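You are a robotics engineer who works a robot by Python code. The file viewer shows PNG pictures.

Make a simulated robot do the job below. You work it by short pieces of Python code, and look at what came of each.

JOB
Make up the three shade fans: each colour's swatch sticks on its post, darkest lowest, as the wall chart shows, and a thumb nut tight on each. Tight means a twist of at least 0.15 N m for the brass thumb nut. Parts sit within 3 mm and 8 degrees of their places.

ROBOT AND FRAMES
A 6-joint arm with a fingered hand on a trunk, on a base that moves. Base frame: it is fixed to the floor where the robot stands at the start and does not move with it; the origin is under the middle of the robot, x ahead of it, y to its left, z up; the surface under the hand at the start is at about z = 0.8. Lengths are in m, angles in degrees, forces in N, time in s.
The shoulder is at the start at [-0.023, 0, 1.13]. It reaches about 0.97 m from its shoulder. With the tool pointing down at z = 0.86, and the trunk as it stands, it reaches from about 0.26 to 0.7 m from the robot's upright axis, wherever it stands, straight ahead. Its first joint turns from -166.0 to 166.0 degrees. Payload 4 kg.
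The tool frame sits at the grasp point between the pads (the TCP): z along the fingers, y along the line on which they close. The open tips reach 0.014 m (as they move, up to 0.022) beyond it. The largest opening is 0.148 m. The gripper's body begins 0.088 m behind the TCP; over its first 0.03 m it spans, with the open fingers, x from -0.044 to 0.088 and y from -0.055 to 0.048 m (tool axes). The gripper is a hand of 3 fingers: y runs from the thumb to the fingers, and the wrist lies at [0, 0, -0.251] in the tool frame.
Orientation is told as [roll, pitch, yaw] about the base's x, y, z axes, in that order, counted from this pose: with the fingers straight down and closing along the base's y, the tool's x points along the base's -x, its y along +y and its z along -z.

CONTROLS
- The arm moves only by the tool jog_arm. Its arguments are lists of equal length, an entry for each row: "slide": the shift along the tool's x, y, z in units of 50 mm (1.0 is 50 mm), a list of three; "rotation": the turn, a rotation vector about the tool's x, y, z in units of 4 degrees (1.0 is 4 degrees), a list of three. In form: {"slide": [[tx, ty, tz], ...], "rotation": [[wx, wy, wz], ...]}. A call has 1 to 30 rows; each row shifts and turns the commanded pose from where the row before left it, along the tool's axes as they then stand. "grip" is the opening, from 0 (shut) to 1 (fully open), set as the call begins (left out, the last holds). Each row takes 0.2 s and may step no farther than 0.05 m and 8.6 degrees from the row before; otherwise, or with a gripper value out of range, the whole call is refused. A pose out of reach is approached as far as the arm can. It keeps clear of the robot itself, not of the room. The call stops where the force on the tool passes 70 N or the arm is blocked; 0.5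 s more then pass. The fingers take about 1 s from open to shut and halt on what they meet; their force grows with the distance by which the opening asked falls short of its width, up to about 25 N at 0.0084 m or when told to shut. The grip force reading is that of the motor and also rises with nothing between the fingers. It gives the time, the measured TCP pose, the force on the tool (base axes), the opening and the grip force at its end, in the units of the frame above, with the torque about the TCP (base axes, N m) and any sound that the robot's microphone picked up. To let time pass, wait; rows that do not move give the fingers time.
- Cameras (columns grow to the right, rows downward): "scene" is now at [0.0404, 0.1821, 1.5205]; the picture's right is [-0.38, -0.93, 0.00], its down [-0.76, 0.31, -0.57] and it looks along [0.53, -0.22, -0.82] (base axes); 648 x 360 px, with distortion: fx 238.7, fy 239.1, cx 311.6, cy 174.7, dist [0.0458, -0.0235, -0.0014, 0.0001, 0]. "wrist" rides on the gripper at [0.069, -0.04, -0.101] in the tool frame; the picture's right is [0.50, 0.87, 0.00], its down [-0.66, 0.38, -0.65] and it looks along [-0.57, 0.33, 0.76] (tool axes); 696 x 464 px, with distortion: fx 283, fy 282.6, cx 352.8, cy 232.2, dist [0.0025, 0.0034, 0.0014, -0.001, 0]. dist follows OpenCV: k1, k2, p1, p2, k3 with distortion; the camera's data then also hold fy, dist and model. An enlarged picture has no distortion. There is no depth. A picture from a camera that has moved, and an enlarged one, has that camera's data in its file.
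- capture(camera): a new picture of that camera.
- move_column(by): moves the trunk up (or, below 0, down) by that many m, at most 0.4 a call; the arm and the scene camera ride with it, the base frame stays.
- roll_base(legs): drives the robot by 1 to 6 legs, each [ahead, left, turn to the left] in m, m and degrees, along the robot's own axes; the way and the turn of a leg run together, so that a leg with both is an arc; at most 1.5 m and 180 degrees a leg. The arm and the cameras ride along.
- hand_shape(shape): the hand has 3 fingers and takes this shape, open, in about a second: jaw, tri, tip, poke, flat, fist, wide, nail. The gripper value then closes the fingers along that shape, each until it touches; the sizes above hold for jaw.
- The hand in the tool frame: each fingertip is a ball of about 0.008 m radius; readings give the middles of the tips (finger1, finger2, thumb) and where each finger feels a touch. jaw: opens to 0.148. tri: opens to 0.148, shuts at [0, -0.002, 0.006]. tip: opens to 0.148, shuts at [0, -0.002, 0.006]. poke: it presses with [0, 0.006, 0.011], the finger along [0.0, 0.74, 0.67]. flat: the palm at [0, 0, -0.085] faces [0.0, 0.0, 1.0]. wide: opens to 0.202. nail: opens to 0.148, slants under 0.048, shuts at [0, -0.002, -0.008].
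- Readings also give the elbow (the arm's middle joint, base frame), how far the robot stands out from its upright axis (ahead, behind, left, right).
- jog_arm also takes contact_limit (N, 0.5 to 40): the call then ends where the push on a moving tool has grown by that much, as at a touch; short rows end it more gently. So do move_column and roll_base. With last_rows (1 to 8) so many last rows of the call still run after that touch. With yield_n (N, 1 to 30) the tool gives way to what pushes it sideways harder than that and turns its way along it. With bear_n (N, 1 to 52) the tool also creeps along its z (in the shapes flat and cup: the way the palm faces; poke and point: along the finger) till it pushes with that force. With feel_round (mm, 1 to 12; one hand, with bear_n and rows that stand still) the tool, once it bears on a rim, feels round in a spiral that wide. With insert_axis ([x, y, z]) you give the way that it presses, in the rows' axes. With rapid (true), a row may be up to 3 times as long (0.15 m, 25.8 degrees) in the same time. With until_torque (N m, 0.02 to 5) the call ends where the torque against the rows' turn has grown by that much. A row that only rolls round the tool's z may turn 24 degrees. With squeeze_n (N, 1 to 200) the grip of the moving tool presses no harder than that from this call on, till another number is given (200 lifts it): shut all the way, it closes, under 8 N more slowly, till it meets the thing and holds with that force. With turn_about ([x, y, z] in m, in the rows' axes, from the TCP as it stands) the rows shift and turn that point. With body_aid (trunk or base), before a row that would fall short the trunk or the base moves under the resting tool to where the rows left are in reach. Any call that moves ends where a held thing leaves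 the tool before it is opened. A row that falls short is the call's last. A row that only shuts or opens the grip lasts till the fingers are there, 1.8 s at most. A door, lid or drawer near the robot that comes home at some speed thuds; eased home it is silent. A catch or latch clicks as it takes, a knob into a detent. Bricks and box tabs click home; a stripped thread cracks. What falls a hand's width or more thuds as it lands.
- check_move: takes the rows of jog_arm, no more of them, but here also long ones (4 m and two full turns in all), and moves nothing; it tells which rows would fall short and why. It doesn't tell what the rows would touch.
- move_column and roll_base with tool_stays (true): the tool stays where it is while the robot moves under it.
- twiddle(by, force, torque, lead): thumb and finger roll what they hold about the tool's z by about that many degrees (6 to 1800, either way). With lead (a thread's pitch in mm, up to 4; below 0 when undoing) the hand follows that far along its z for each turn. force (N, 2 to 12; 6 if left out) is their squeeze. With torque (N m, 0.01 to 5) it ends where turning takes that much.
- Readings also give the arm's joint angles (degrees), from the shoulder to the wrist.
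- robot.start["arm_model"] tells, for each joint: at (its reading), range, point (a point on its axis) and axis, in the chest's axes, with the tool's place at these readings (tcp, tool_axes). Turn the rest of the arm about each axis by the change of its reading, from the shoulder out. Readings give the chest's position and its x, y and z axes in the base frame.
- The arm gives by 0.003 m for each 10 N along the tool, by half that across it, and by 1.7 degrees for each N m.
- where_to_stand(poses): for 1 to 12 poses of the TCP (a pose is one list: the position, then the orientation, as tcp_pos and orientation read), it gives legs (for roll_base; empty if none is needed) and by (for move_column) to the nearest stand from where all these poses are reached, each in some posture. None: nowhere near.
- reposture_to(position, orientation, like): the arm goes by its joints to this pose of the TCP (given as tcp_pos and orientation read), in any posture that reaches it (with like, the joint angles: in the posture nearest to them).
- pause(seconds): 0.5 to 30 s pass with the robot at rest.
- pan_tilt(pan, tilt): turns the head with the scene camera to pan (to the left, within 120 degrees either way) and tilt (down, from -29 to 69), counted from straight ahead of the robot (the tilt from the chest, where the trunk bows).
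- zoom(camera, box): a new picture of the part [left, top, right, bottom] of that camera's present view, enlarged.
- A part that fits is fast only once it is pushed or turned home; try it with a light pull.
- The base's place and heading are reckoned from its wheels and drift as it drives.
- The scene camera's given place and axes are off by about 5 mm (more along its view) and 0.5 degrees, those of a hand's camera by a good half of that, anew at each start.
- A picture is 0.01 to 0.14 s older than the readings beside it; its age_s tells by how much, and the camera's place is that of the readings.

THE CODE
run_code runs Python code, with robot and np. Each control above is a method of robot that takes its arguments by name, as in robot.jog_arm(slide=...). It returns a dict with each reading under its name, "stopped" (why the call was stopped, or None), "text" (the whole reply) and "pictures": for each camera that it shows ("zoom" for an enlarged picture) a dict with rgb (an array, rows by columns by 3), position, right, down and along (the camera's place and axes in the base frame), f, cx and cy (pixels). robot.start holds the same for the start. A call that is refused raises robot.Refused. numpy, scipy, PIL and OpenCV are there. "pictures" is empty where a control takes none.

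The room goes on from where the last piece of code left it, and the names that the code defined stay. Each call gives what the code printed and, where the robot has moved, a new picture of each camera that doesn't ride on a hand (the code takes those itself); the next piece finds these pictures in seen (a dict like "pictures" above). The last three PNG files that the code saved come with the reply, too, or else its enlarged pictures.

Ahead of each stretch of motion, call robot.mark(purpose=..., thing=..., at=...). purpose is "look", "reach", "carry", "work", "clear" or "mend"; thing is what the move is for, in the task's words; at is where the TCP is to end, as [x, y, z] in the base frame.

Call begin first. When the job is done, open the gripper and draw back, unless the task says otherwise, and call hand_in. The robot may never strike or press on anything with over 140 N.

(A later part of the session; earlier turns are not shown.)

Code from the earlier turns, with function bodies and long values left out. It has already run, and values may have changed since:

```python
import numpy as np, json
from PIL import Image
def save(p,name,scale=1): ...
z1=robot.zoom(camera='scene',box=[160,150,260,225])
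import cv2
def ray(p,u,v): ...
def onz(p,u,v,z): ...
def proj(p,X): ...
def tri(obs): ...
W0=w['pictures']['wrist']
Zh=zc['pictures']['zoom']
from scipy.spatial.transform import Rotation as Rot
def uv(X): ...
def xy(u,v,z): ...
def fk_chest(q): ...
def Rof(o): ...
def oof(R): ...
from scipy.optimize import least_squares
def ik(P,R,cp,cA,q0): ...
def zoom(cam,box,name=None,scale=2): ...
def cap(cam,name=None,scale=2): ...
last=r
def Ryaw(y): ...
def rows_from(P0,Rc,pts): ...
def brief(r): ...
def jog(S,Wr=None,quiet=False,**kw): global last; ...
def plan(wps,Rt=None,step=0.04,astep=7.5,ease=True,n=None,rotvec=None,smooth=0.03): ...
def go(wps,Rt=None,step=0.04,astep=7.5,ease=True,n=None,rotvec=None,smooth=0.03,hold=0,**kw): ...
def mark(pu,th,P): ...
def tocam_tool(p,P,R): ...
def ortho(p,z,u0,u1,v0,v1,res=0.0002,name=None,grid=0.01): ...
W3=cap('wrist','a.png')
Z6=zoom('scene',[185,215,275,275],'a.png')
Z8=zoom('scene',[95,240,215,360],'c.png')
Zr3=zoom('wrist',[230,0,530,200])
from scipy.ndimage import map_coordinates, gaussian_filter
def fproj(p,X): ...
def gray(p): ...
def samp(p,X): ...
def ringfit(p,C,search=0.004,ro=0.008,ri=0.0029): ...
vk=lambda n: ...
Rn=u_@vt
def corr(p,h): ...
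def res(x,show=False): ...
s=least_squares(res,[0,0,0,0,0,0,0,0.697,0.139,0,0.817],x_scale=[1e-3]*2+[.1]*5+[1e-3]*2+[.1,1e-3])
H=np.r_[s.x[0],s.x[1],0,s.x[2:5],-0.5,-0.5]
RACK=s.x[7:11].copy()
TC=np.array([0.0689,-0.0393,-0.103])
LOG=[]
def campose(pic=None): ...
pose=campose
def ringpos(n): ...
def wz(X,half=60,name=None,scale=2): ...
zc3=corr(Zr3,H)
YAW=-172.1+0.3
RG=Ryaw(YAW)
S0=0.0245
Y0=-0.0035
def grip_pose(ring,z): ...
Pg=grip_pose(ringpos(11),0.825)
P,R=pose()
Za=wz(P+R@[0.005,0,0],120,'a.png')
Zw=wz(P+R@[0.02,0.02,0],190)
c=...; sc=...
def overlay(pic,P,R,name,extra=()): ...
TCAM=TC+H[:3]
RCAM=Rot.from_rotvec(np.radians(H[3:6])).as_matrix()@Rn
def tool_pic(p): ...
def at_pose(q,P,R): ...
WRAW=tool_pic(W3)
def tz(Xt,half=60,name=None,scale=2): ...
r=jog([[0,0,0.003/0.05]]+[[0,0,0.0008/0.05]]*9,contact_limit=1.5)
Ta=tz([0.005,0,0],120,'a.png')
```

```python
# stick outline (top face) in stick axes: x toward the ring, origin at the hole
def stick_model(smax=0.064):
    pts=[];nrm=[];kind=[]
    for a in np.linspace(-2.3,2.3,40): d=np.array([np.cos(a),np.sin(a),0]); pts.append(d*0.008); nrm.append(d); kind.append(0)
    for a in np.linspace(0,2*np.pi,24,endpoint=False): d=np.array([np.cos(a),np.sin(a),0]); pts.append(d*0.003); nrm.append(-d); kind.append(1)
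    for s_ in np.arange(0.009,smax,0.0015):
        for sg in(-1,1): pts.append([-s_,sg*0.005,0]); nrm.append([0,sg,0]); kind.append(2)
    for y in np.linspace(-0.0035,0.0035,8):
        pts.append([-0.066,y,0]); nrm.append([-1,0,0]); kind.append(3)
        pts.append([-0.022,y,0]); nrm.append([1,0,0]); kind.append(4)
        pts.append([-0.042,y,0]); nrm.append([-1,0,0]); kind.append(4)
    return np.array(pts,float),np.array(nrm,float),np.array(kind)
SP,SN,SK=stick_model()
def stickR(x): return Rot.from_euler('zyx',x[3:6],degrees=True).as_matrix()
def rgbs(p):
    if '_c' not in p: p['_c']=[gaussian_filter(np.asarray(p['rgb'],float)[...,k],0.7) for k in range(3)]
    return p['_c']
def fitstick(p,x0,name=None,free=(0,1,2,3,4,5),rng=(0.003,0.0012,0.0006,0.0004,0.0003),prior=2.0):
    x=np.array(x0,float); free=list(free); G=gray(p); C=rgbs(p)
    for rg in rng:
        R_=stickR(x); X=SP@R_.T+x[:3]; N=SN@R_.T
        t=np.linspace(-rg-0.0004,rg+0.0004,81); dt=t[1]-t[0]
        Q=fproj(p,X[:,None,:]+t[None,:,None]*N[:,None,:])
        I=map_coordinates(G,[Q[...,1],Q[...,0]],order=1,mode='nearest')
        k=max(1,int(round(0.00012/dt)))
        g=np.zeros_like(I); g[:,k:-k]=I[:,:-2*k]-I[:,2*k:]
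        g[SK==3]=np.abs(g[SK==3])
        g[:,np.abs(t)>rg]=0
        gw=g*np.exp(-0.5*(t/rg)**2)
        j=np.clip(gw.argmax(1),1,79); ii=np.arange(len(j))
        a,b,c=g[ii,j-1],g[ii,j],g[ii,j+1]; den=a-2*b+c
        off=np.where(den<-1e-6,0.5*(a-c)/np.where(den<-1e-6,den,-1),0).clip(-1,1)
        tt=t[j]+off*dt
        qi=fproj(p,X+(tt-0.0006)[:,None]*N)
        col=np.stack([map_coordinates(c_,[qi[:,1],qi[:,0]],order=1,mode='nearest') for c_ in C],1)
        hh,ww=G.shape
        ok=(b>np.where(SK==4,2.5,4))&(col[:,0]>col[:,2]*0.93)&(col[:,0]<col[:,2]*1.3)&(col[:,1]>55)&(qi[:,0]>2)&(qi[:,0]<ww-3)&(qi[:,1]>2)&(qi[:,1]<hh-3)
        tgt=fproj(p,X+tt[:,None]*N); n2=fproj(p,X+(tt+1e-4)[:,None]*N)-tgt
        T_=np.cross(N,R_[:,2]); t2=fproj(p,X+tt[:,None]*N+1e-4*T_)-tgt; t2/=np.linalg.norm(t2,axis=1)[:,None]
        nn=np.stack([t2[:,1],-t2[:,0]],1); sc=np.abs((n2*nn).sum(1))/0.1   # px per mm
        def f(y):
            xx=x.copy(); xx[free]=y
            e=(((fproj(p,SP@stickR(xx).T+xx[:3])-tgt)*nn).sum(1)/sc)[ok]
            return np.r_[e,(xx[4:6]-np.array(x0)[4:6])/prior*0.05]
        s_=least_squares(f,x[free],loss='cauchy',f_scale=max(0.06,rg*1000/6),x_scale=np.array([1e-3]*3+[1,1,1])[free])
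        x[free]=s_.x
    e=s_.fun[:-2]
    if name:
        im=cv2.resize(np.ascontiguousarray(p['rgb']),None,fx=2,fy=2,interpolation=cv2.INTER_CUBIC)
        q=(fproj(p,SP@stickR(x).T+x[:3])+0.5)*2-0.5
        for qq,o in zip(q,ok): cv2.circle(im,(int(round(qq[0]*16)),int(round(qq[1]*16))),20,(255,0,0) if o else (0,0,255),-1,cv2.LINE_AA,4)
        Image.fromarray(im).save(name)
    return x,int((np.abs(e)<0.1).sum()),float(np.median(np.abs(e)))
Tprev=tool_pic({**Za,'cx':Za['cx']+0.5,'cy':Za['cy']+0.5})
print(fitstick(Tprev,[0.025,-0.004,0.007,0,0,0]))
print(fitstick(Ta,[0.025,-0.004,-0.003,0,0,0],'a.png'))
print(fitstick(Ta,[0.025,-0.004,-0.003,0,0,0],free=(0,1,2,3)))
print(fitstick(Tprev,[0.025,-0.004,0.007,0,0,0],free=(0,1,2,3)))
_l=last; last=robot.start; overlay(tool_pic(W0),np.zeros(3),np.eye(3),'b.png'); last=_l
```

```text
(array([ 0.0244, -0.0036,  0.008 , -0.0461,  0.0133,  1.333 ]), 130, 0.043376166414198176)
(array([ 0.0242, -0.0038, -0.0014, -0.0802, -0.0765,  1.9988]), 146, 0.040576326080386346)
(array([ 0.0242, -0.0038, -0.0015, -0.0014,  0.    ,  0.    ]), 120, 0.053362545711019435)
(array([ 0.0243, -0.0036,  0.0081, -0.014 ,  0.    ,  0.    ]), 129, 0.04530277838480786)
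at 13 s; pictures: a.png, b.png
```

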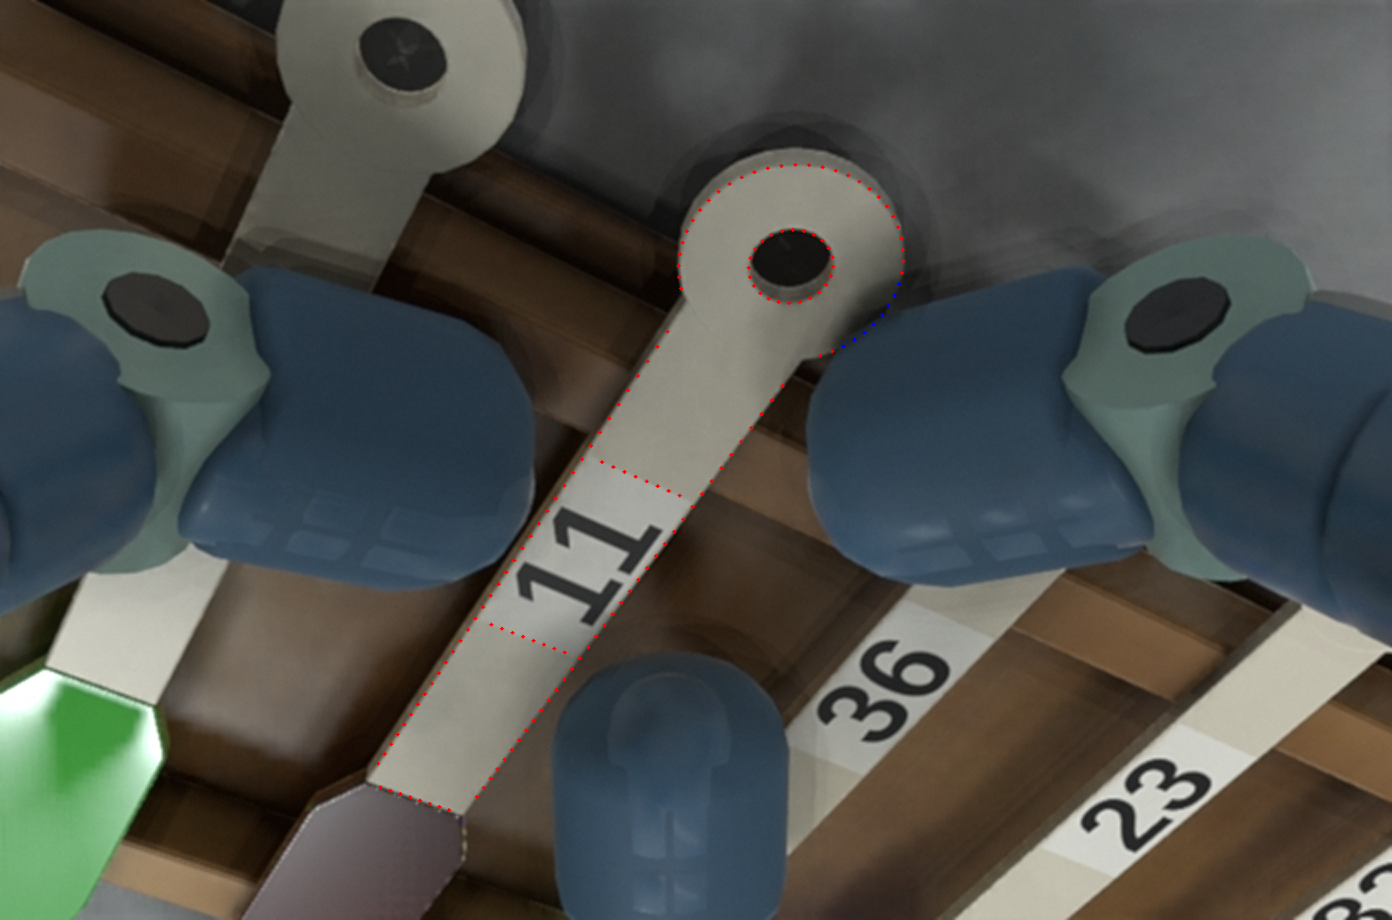

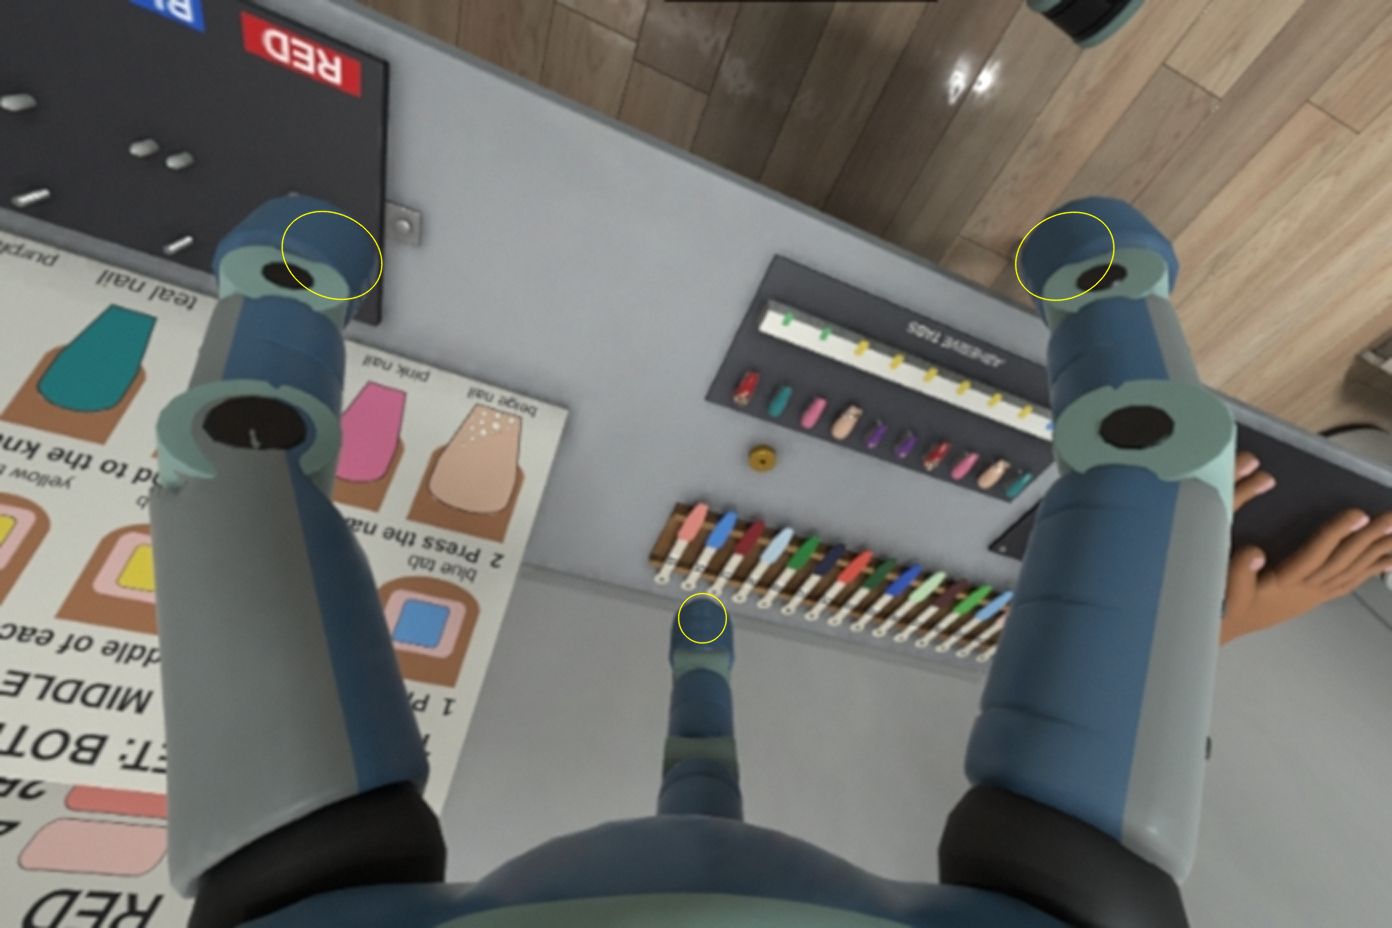

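```python
r=jog([[0,0,0.0006/0.05]]*6,contact_limit=1.5)
print(r['text'])
Ta=tz([0.005,0,0],120,'a.png')
print(fitstick(Ta,[0.0242,-0.004,-0.003,0,0,0],free=(0,1,2,3)))
Z4=zoom('scene',[195,178,250,212],'b.png')
```

```text
t 14.0 uvz [0.6702 0.1356 0.8136] ori [0.2, 0.0, -171.7] F [-0.1, 0.4, 0.8] T [0.02, 0.02, 0.04] gap 0.0249 gf 0.0 stop stopped in row 5: the force on the tool changed by as much as was asked; the commanded pose now lies on the row's line, as far along as the tool got
   tips [[0.0177, 0.0101, -0.0078], [-0.0183, 0.0106, -0.008], [0.0001, -0.0207, -0.0078]] {'touch': [None, None, [0.0002, -0.029, -0.0023]], "joints allow a turn about the tool's z of": [50.0, -280.0], 'stopped in row 5': "the force on the tool changed by as much as was asked; the commanded pose now lies on the row's line, as far along as the tool got"}
time: 14.0
tcp_pos: [0.6452, 0.2264, 0.8136]
orientation: [0.2, 0.0, -171.7]
force: [-0.1, 0.4, 0.8]
ft_torque: [0.02, 0.02, 0.04]
finger_gap: 0.0249
gripper_force: 0.0
shape: nail
fingertips: [[0.0177, 0.0101, -0.0078], [-0.0183, 0.0106, -0.008], [0.0001, -0.0207, -0.0078]]
touch: [-, -, [0.0002, -0.029, -0.0023]]
joint angles: [-28.5, 51.4, 0.0, 80.4, -5.5, 41.9, 114.3]
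elbow: [0.4246, 0.0906, 1.2946]
joints allow a turn about the tool's z of: [50.0, -280.0]
trunk travel left (down, up): [-0.279, 0.038]
robot x, y, heading: [0.1498, -0.0571, 0.1]
stands out: [0.587, 0.275, 0.358, 0.26]
chest position: [0.094, -0.0598, 1.1337]
chest axes: [[0.9918, 0.0017, -0.128], [-0.0017, 1.0, 0.0], [0.128, 0.0002, 0.9918]]
head pan, tilt: [-22.2, 55.3]
stopped in row 5: the force on the tool changed by as much as was asked; the commanded pose now lies on the row's line, as far along as the tool got
(array([ 0.0249, -0.0034, -0.0032, -0.0263,  0.    ,  0.    ]), 114, 0.05279553205258621)
at 14 s; pictures: scene, a.png, b.png
```

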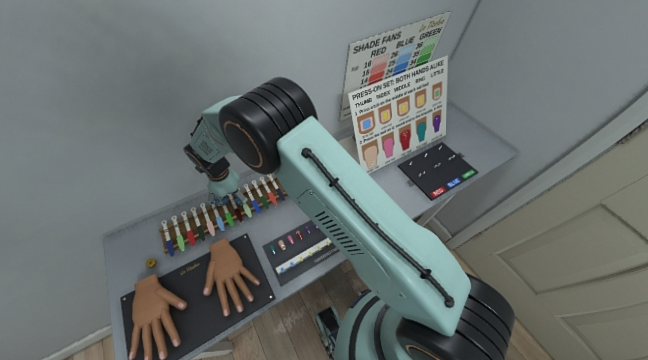

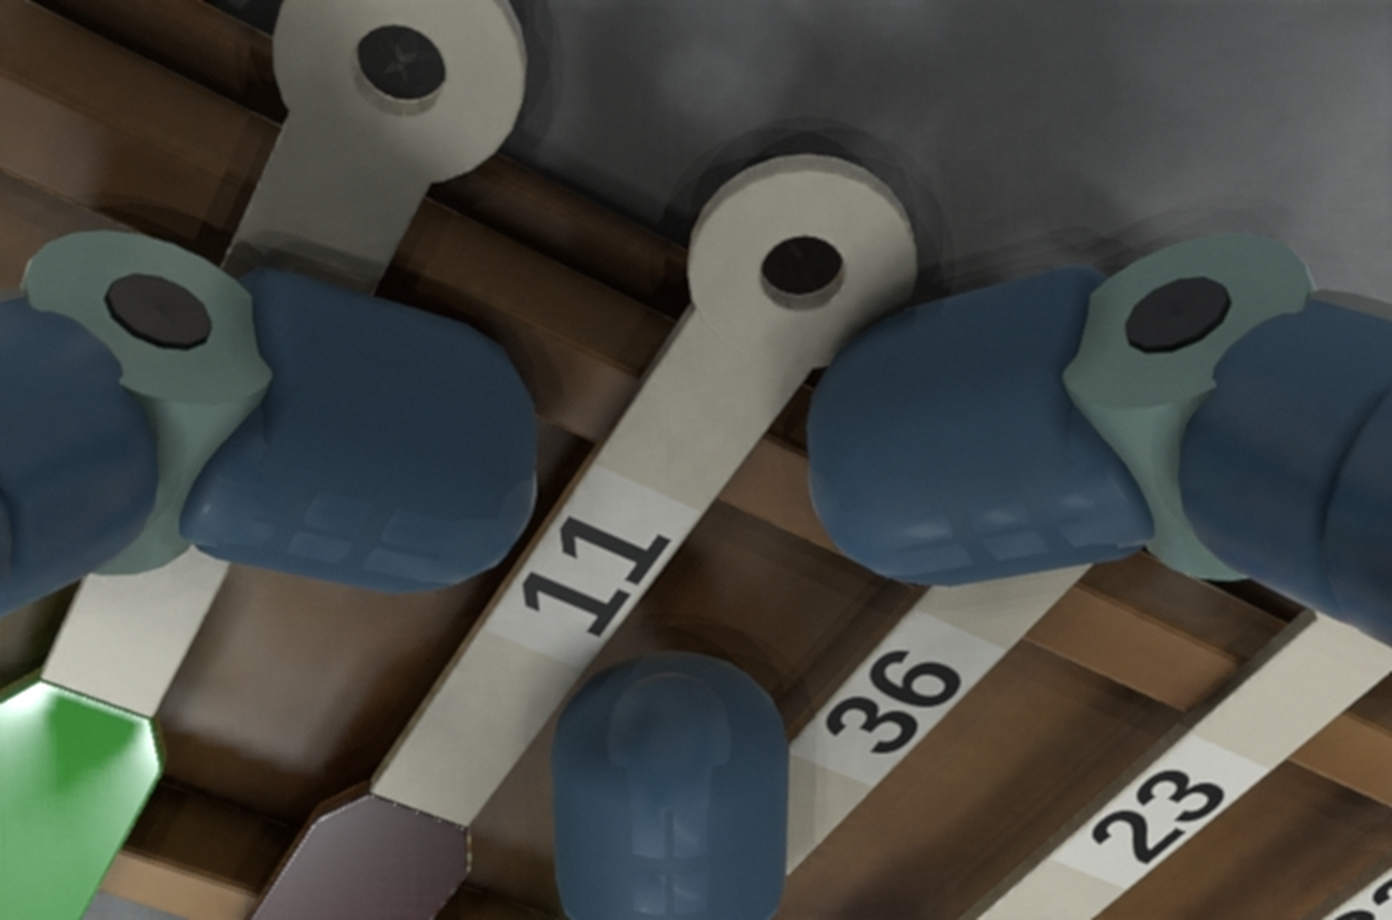

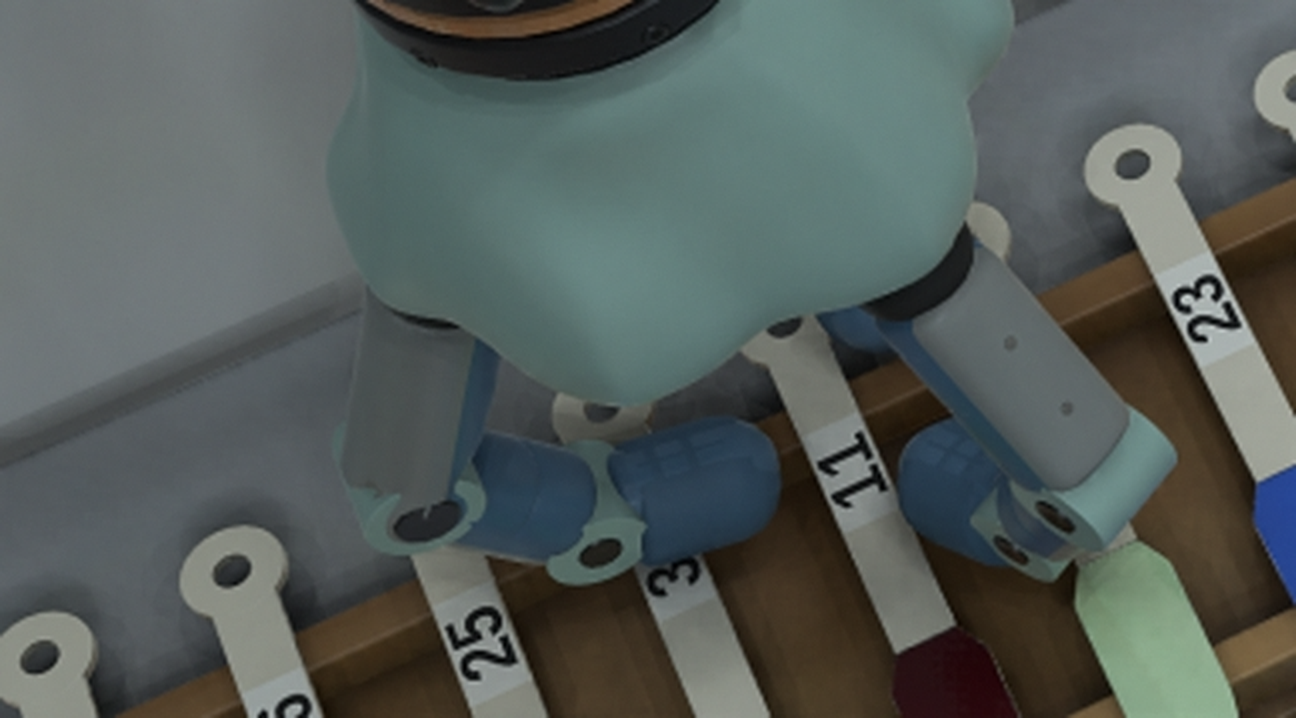

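```python
mark('work','swatch stick 11',last['tcp_pos'])
r=jog([[0,0,0]],grip=0.0,squeeze_n=5)
print(r['text'])
Ta=tz([0.005,0,0],120,'a.png')
print(fitstick(Ta,[0.0249,-0.0034,-0.003,0,0,0],'b.png'))
Z4=zoom('scene',[195,178,250,212],'c.png')
```

```text
t 15.1 uvz [0.67   0.1355 0.8135] ori [0.2, -0.1, -171.7] F [-0.3, -0.1, 1.8] T [-0.01, 0.04, 0.04] gap 0.0141 gf 4.6 stop None
   tips [[0.0153, 0.0091, -0.0086], [-0.0103, 0.0066, -0.0081], [0.0001, -0.0144, -0.0085]] {'mean force': [0.45, 0.14, 1.27], 'touch': [[0.0113, 0.002, -0.0017], [-0.0084, 0.0006, -0.0031], [-0.0033, -0.0094, -0.0017]], "joints allow a turn about the tool's z of": [50.0, -280.0]}
time: 15.1
tcp_pos: [0.645, 0.2263, 0.8135]
orientation: [0.2, -0.1, -171.7]
force: [-0.3, -0.1, 1.8]
mean force: [0.45, 0.14, 1.27]
ft_torque: [-0.01, 0.04, 0.04]
finger_gap: 0.0141
gripper_force: 4.6
shape: nail
fingertips: [[0.0153, 0.0091, -0.0086], [-0.0103, 0.0066, -0.0081], [0.0001, -0.0144, -0.0085]]
touch: [[0.0113, 0.002, -0.0017], [-0.0084, 0.0006, -0.0031], [-0.0033, -0.0094, -0.0017]]
joint angles: [-28.5, 51.4, 0.0, 80.5, -5.5, 41.9, 114.3]
elbow: [0.4246, 0.0906, 1.2946]
joints allow a turn about the tool's z of: [50.0, -280.0]
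trunk travel left (down, up): [-0.279, 0.038]
robot x, y, heading: [0.1498, -0.0571, 0.1]
stands out: [0.587, 0.275, 0.356, 0.26]
chest position: [0.0941, -0.0598, 1.1337]
chest axes: [[0.9918, 0.0017, -0.1281], [-0.0017, 1.0, 0.0], [0.1281, 0.0002, 0.9918]]
head pan, tilt: [-22.2, 55.3]
(array([ 0.0241, -0.0007, -0.0006,  3.6464, -2.1541, -0.8287]), 60, 0.07333163871736781)
at 15 s; pictures: scene, a.png, b.png, c.png
```

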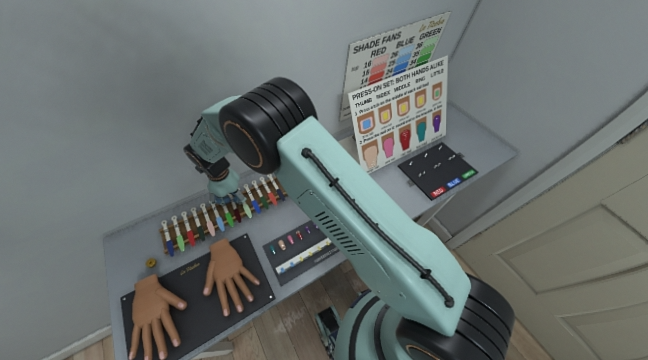

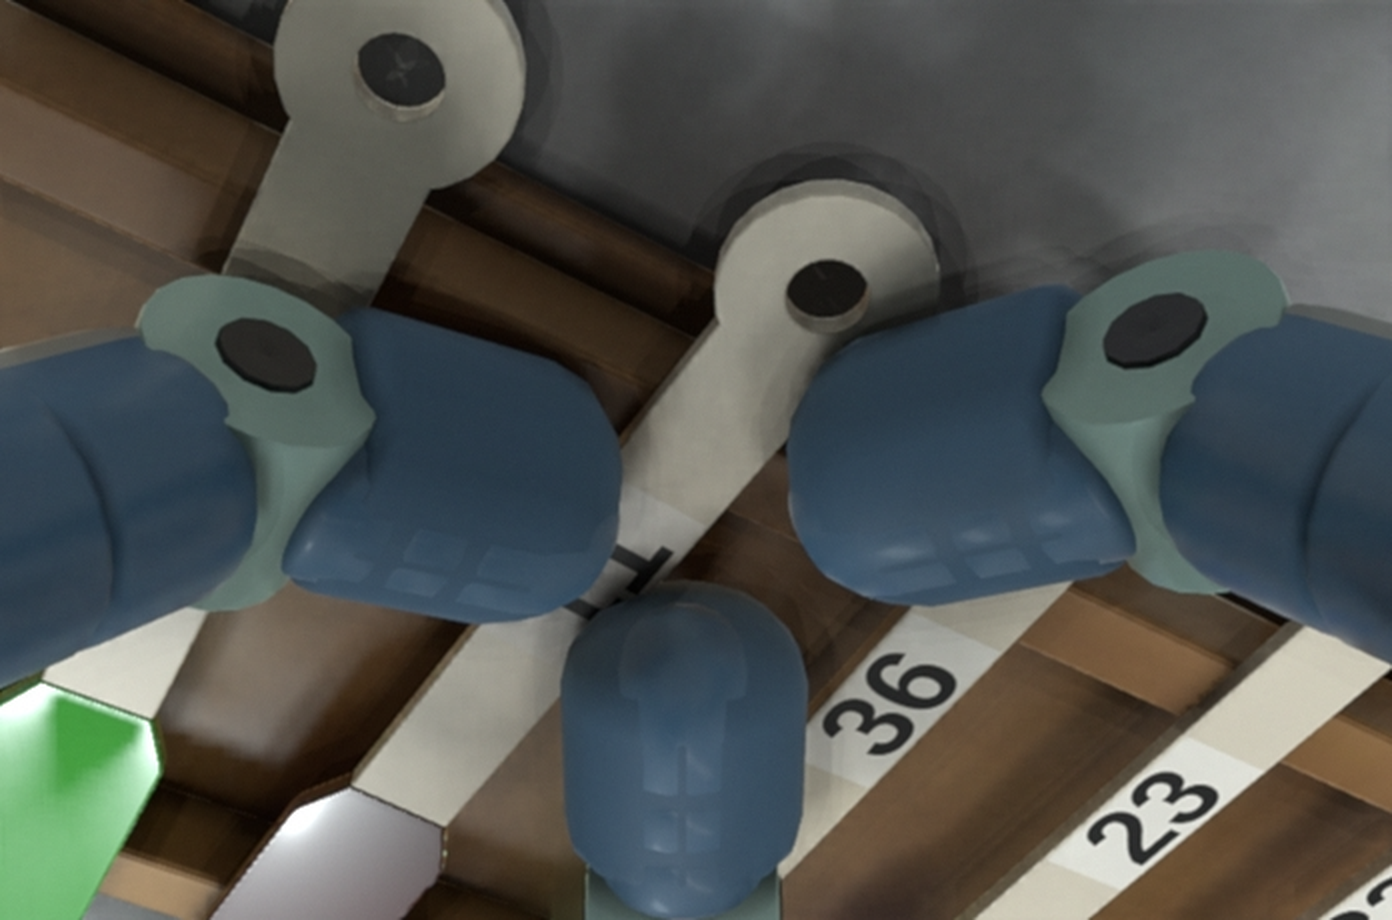

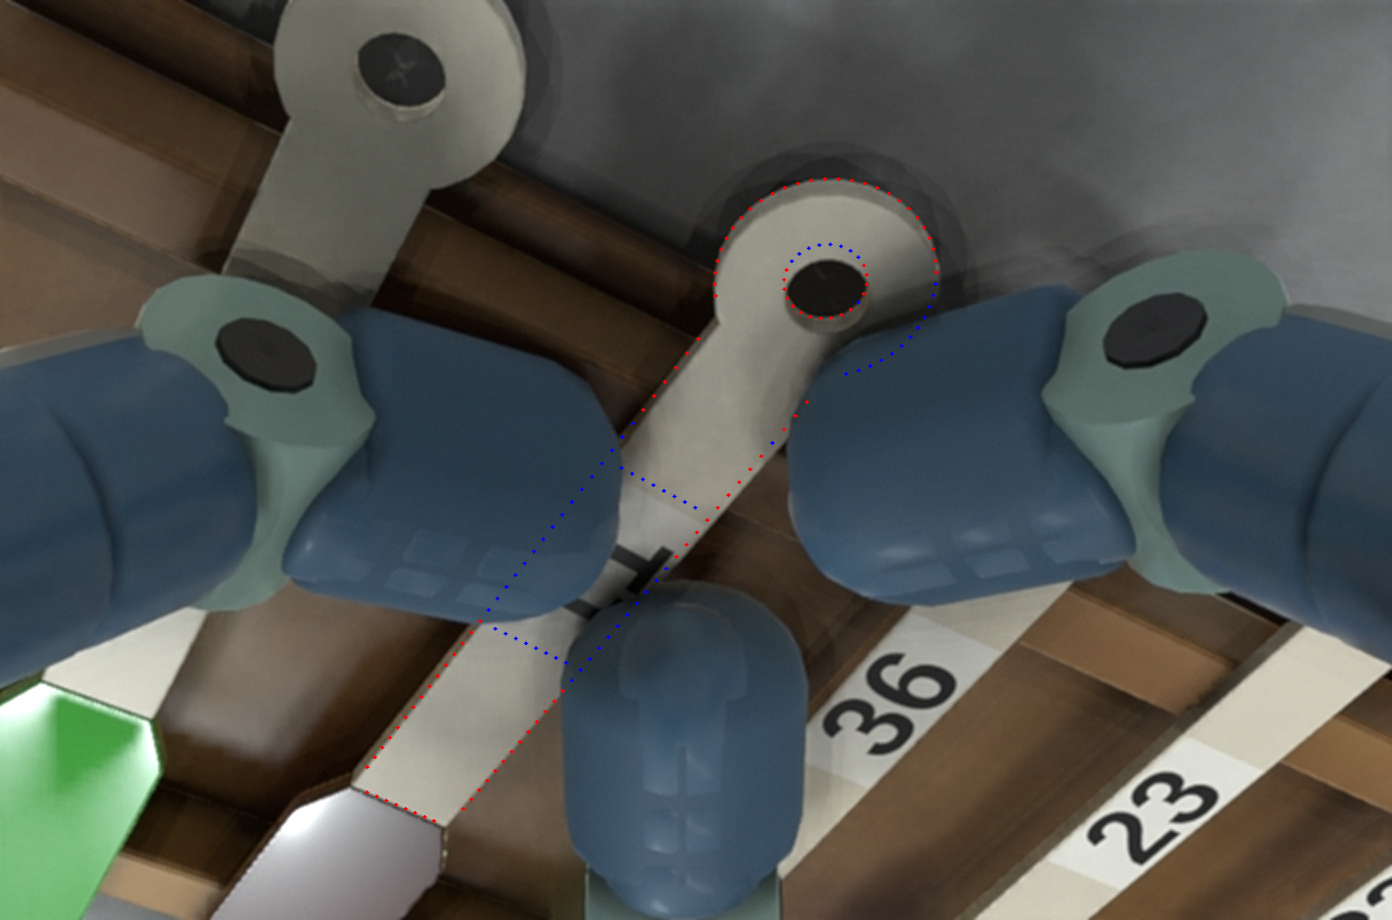

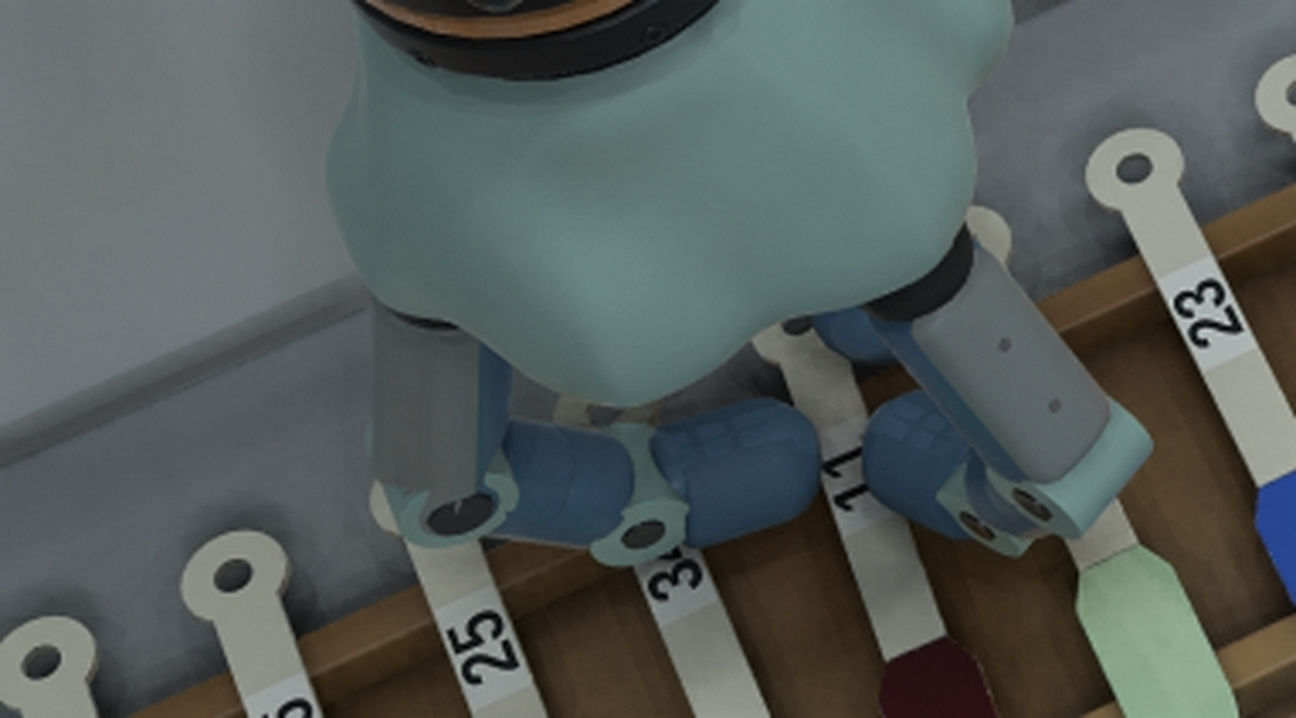

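```python
THK=0.002
def fitstick(p,x0,name=None,free=(0,1,2,3,4,5),rng=(0.004,0.002,0.001,0.0005,0.0003),prior=2.0,thk=None,tips=None):
    thk=THK if thk is None else thk
    x=np.array(x0,float); free=list(free); G=gray(p); C=rgbs(p)
    for rg in rng:
        R_=stickR(x); N=SN@R_.T
        facing=(((p['position']-(SP@R_.T+x[:3]))*N).sum(1)>0)&(SK<3)
        M=SP.copy(); M[facing,2]=thk
        X=M@R_.T+x[:3]
        t=np.linspace(-rg-0.0004,rg+0.0004,81); dt=t[1]-t[0]
        Q=fproj(p,X[:,None,:]+t[None,:,None]*N[:,None,:])
        I=map_coordinates(G,[Q[...,1],Q[...,0]],order=1,mode='nearest')
        k=max(1,int(round(0.00012/dt)))
        g=np.zeros_like(I); g[:,k:-k]=I[:,:-2*k]-I[:,2*k:]
        g[SK==3]=np.abs(g[SK==3])
        g[:,np.abs(t)>rg]=0
        gw=g*np.exp(-0.5*(t/rg)**2)
        j=np.clip(gw.argmax(1),1,79); ii=np.arange(len(j))
        a,b,c=g[ii,j-1],g[ii,j],g[ii,j+1]; den=a-2*b+c
        off=np.where(den<-1e-6,0.5*(a-c)/np.where(den<-1e-6,den,-1),0).clip(-1,1)
        tt=t[j]+off*dt
        def colat(d):
            qi=fproj(p,X+(tt+d)[:,None]*N)
            return qi,np.stack([map_coordinates(c_,[qi[:,1],qi[:,0]],order=1,mode='nearest') for c_ in C],1)
        qi,col=colat(-0.0005); _,co=colat(0.0005)
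        hh,ww=G.shape
        finger=(co[:,2]>co[:,0]*1.3)&(SK!=3)
        ok=(b>np.where(SK==4,2.5,4))&(col[:,0]>col[:,2]*0.93)&(col[:,0]<col[:,2]*1.35)&(col[:,1]>45)&(qi[:,0]>2)&(qi[:,0]<ww-3)&(qi[:,1]>2)&(qi[:,1]<hh-3)&~finger
        ok&=~((SK==2)&facing)      # the shaded side face of the stem has no clear edge
        tgt=fproj(p,X+tt[:,None]*N); n2=fproj(p,X+(tt+1e-4)[:,None]*N)-tgt
        T_=np.cross(N,R_[:,2]); t2=fproj(p,X+tt[:,None]*N+1e-4*T_)-tgt; t2/=np.linalg.norm(t2,axis=1)[:,None]
        nn=np.stack([t2[:,1],-t2[:,0]],1); sc=np.abs((n2*nn).sum(1))/0.1
        def f(y):
            xx=x.copy(); xx[free]=y
            e=(((fproj(p,M@stickR(xx).T+xx[:3])-tgt)*nn).sum(1)/sc)[ok]
            return np.r_[e,(xx[4:6]-np.array(x0)[4:6])/prior*0.05*np.array([1,3]),(xx[2]-x0[2])/0.003*0.05]
        fr=free if rg<0.0015 else [i for i in free if i in(0,1,3)]
        free_,free=free,fr
        s_=least_squares(f,x[free],loss='cauchy',f_scale=max(0.06,rg*1000/6),x_scale=np.array([1e-3]*3+[1,1,1])[free])
        x[free]=s_.x; free=free_
    e=s_.fun[:-3]
    if name:
        im=cv2.resize(np.ascontiguousarray(p['rgb']),None,fx=2,fy=2,interpolation=cv2.INTER_CUBIC)
        q=(fproj(p,M@stickR(x).T+x[:3])+0.5)*2-0.5
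        for qq,o in zip(q,ok): cv2.circle(im,(int(round(qq[0]*16)),int(round(qq[1]*16))),20,(255,0,0) if o else (0,0,255),-1,cv2.LINE_AA,4)
        Image.fromarray(im).save(name)
    return x,int((np.abs(e)<0.1).sum()),round(float(np.median(np.abs(e))),3)
for th in (0.0016,0.002,0.0024): print(th,fitstick(Tprev,[0.025,-0.004,0.007,0,0,0],thk=th),fitstick(Ta,[0.0249,-0.0034,-0.003,0,0,0],thk=th))
mark('carry','swatch stick 11',np.array(last['tcp_pos'])+[0,0,0.016])
r=jog([[0,0,-0.003/0.05],[0,0,-0.005/0.05],[0,0,-0.008/0.05]])
Tb=tz([0.005,0,0],120,'a.png')
print(fitstick(Tb,[0.0245,-0.001,-0.003,3.6,0,0],'b.png'))
Z4=zoom('scene',[195,175,250,212],'c.png')
```

```text
0.0016 (array([ 0.025 , -0.0041,  0.0068, -0.1867,  0.4559, -0.3863]), 101, 0.037) (array([ 0.0246, -0.0011, -0.0035,  3.7193, -0.1436, -2.3393]), 62, 0.039)
0.002 (array([ 0.0247, -0.0038,  0.0074, -0.0546,  0.1857,  0.1244]), 113, 0.031) (array([ 0.0244, -0.001 , -0.0034,  3.7633, -0.0107, -1.2605]), 83, 0.032)
0.0024 (array([ 0.0243, -0.0035,  0.0082,  0.0924, -0.1217,  0.4327]), 119, 0.029) (array([ 0.024 , -0.0007, -0.0028,  3.9631, -0.3409, -1.8534]), 87, 0.029)
t 16.2 uvz [0.6709 0.1362 0.8287] ori [0.2, 0.0, -171.7] F [-0.8, -0.1, -0.1] T [0.01, -0.01, 0.02] gap 0.0122 gf 5.1 stop None
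   tips [[0.0121, 0.0077, -0.0098], [-0.0088, 0.0072, -0.0092], [0.0001, -0.0144, -0.0085]] {'touch': [[0.0086, 0.001, -0.0031], [-0.0065, 0.0001, -0.004], [0.0009, -0.0086, -0.0003]], "joints allow a turn about the tool's z of": [50.0, -280.0]}
(array([  0.0255,  -0.0038,  -0.0037,  -0.3469,  -0.3428, -12.7061]), 77, 0.035)
at 16 s; pictures: scene, a.png, b.png, c.png
```

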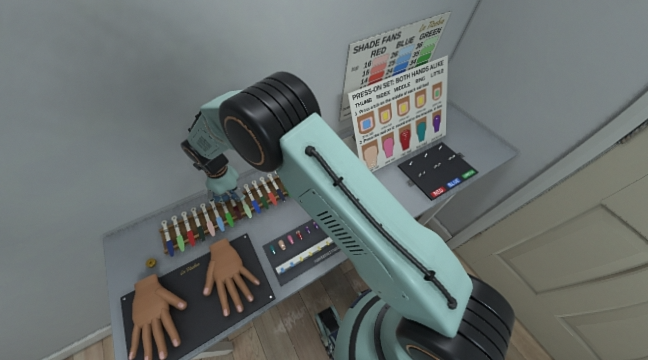

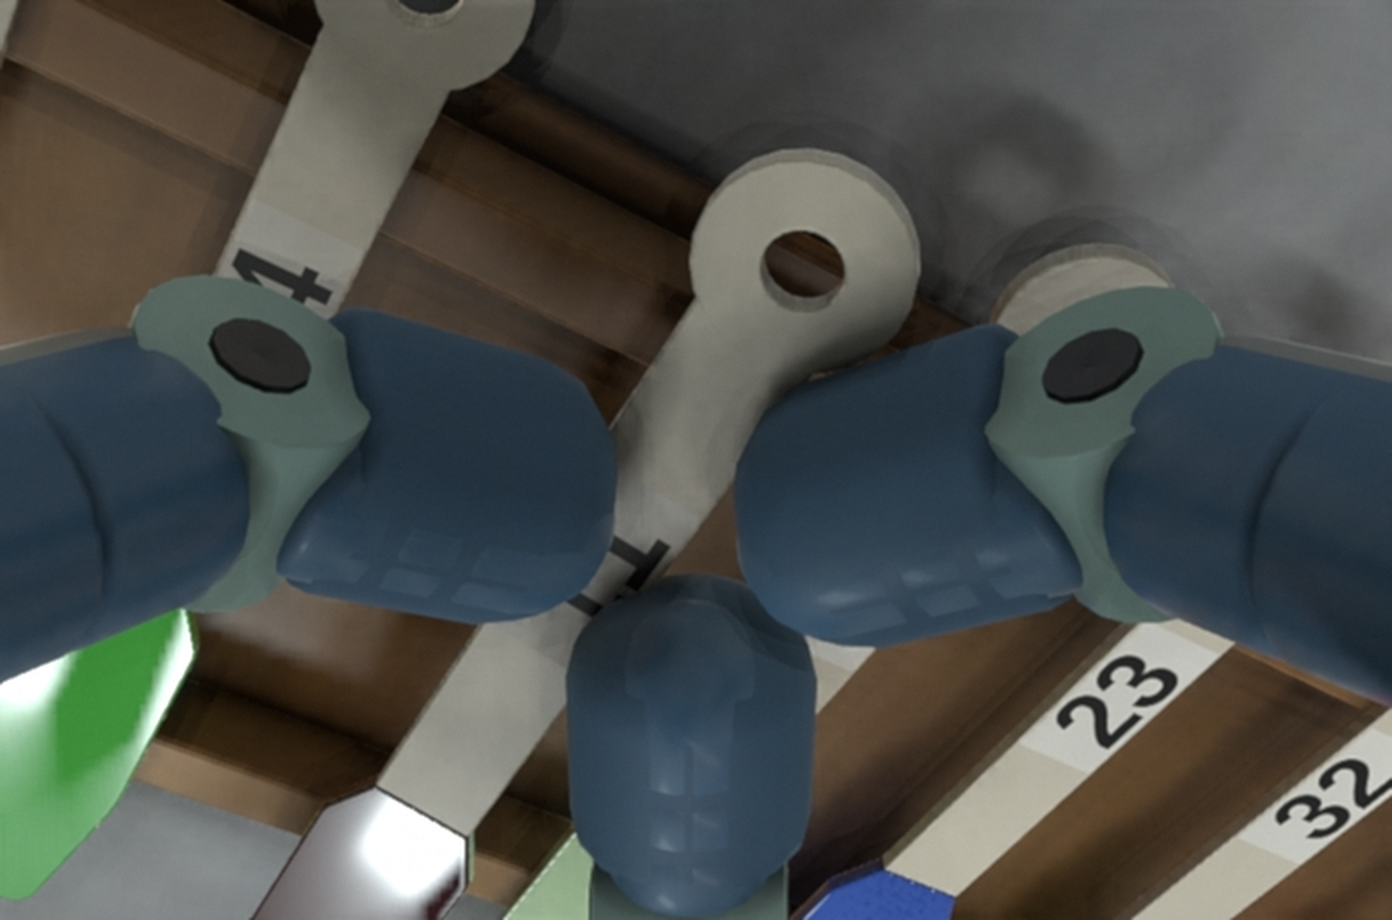

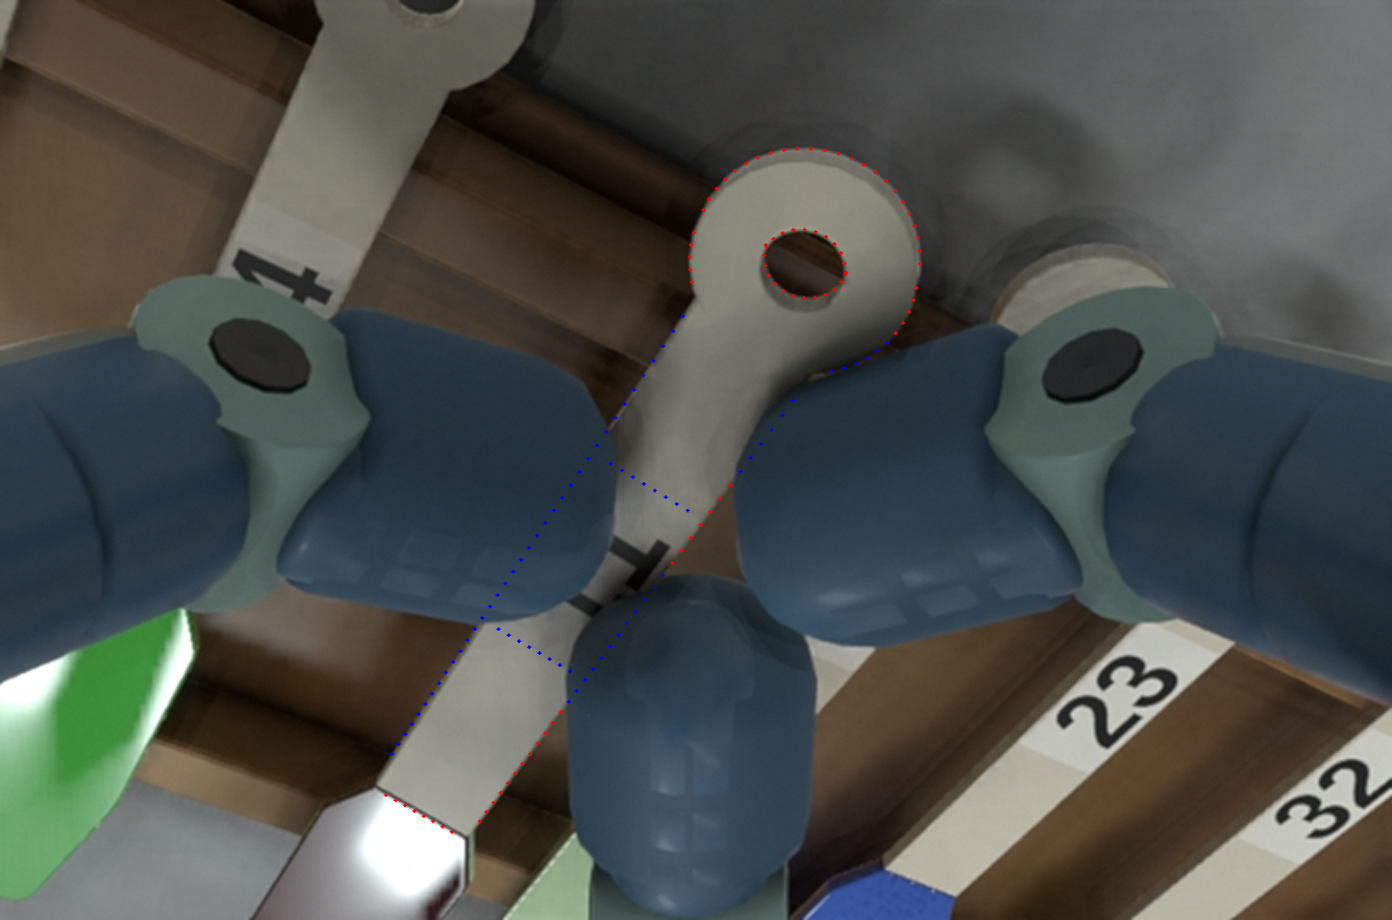

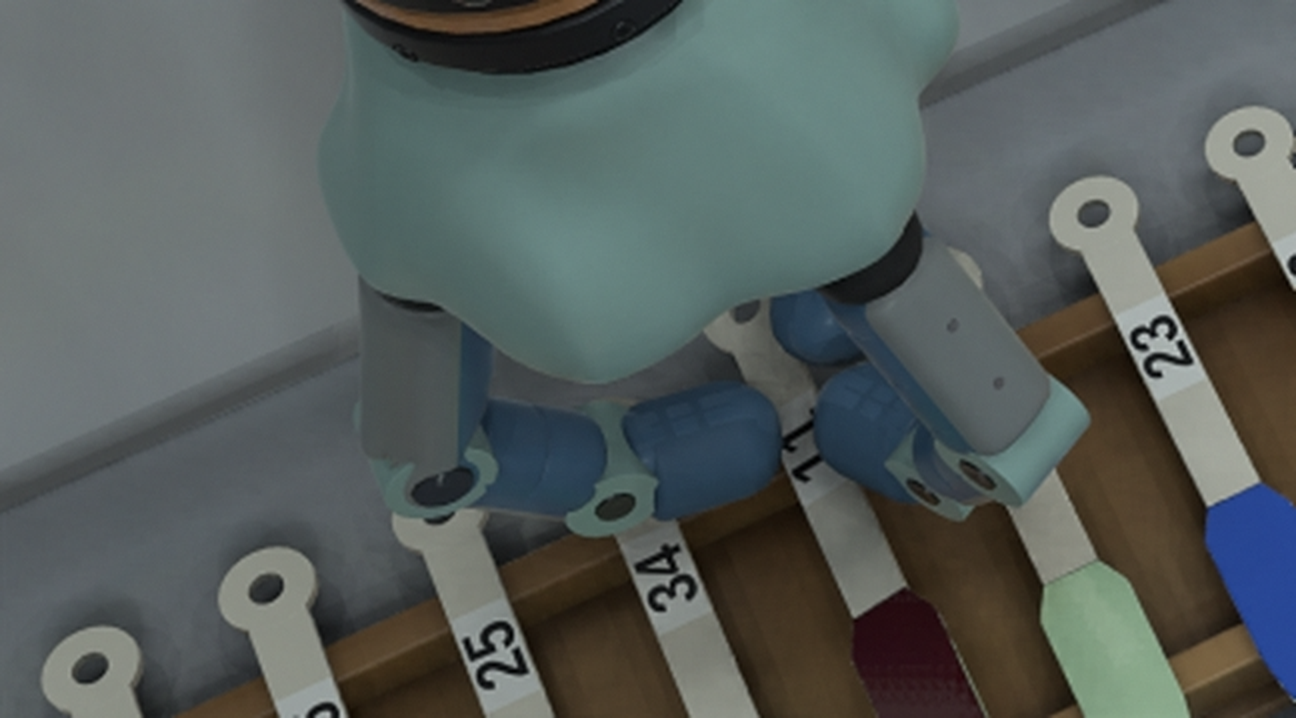

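```python
THK=0.0022
x1=fitstick(Tb,[0.0255,-0.0038,-0.0037,0,0,-10]); print(x1)
last=robot.pause(seconds=1.5); brief(last)
Tb=tz([0.005,0,0],120,'a.png')
print(fitstick(Tb,[0.0255,-0.0038,-0.0037,0,0,-10]))
# mannequin height from the two scene stands
X,e=tri([(Zh,797/2,100/2),(Z8,1075/2,0/2)]); print(uv(X),e)
X,e=tri([(Za0 if 'Za0' in dir() else z1['pictures']['zoom'],897/2,390/2),(Z6,612/2,281/2)]); print('R wrist corner',uv(X),e)
X,e=tri([(z1['pictures']['zoom'],749/2,455/2),(Z6,396/2,385/2)]); print('R wrist corner2',uv(X),e)
X,e=tri([(Zh,511/2,224/2),(Z8,658/2,205/2)]); print('L wrist corner',uv(X),e)
X,e=tri([(Zh,425/2,260/2),(Z8,527/2,268/2)]); print('L wrist corner2',uv(X),e)
X,e=tri([(Zh,481/2,190/2),(Z8,620/2,134/2)]); print('L nut',uv(X),e)
X,e=tri([(Zh,860/2,100/2),(Z6,821/2,260/2)]); print('screw',uv(X),e)
```

```text
(array([  0.0254,  -0.0037,  -0.0037,  -0.3211,  -0.3057, -12.9668]), 81, 0.031)
t 17.7 uvz [0.671  0.1362 0.8291] ori [0.2, 0.0, -171.7] F [0.5, 0.3, 0.4] T [0.04, -0.01, 0.03] gap 0.0122 gf 4.6 stop None
   tips [[0.0121, 0.0077, -0.0098], [-0.0088, 0.0072, -0.0092], [0.0001, -0.0144, -0.0085]] {'mean force': [0.03, -0.05, 0.14], 'touch': [[0.0085, 0.0017, -0.003], [-0.0067, -0.0001, -0.0017], [0.0007, -0.0095, -0.0015]]}
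(array([  0.0254,  -0.0037,  -0.0036,  -0.3253,  -0.3495, -12.8373]), 83, 0.034)
[0.525  0.1818 0.8584] [0.002127618435888359, 0.002127618435888528]
R wrist corner [0.5322 0.1838 0.8531] [0.00027924819065879215, 0.000279248190658773]
R wrist corner2 [0.5327 0.2353 0.8537] [0.00010738394958647203, 0.00010738394958656967]
L wrist corner [0.5319 0.3723 0.8521] [4.059547946371994e-05, 4.059547946378141e-05]
L wrist corner2 [0.5312 0.4234 0.856 ] [4.676690109219971e-06, 4.676690109182689e-06]
L nut [0.586  0.3922 0.8264] [0.00022761711736664163, 0.000227617117366547]
screw [0.5279 0.1408 0.8188] [6.427131459336916e-05, 6.427131459347843e-05]
at 18 s; pictures: scene, a.png
```

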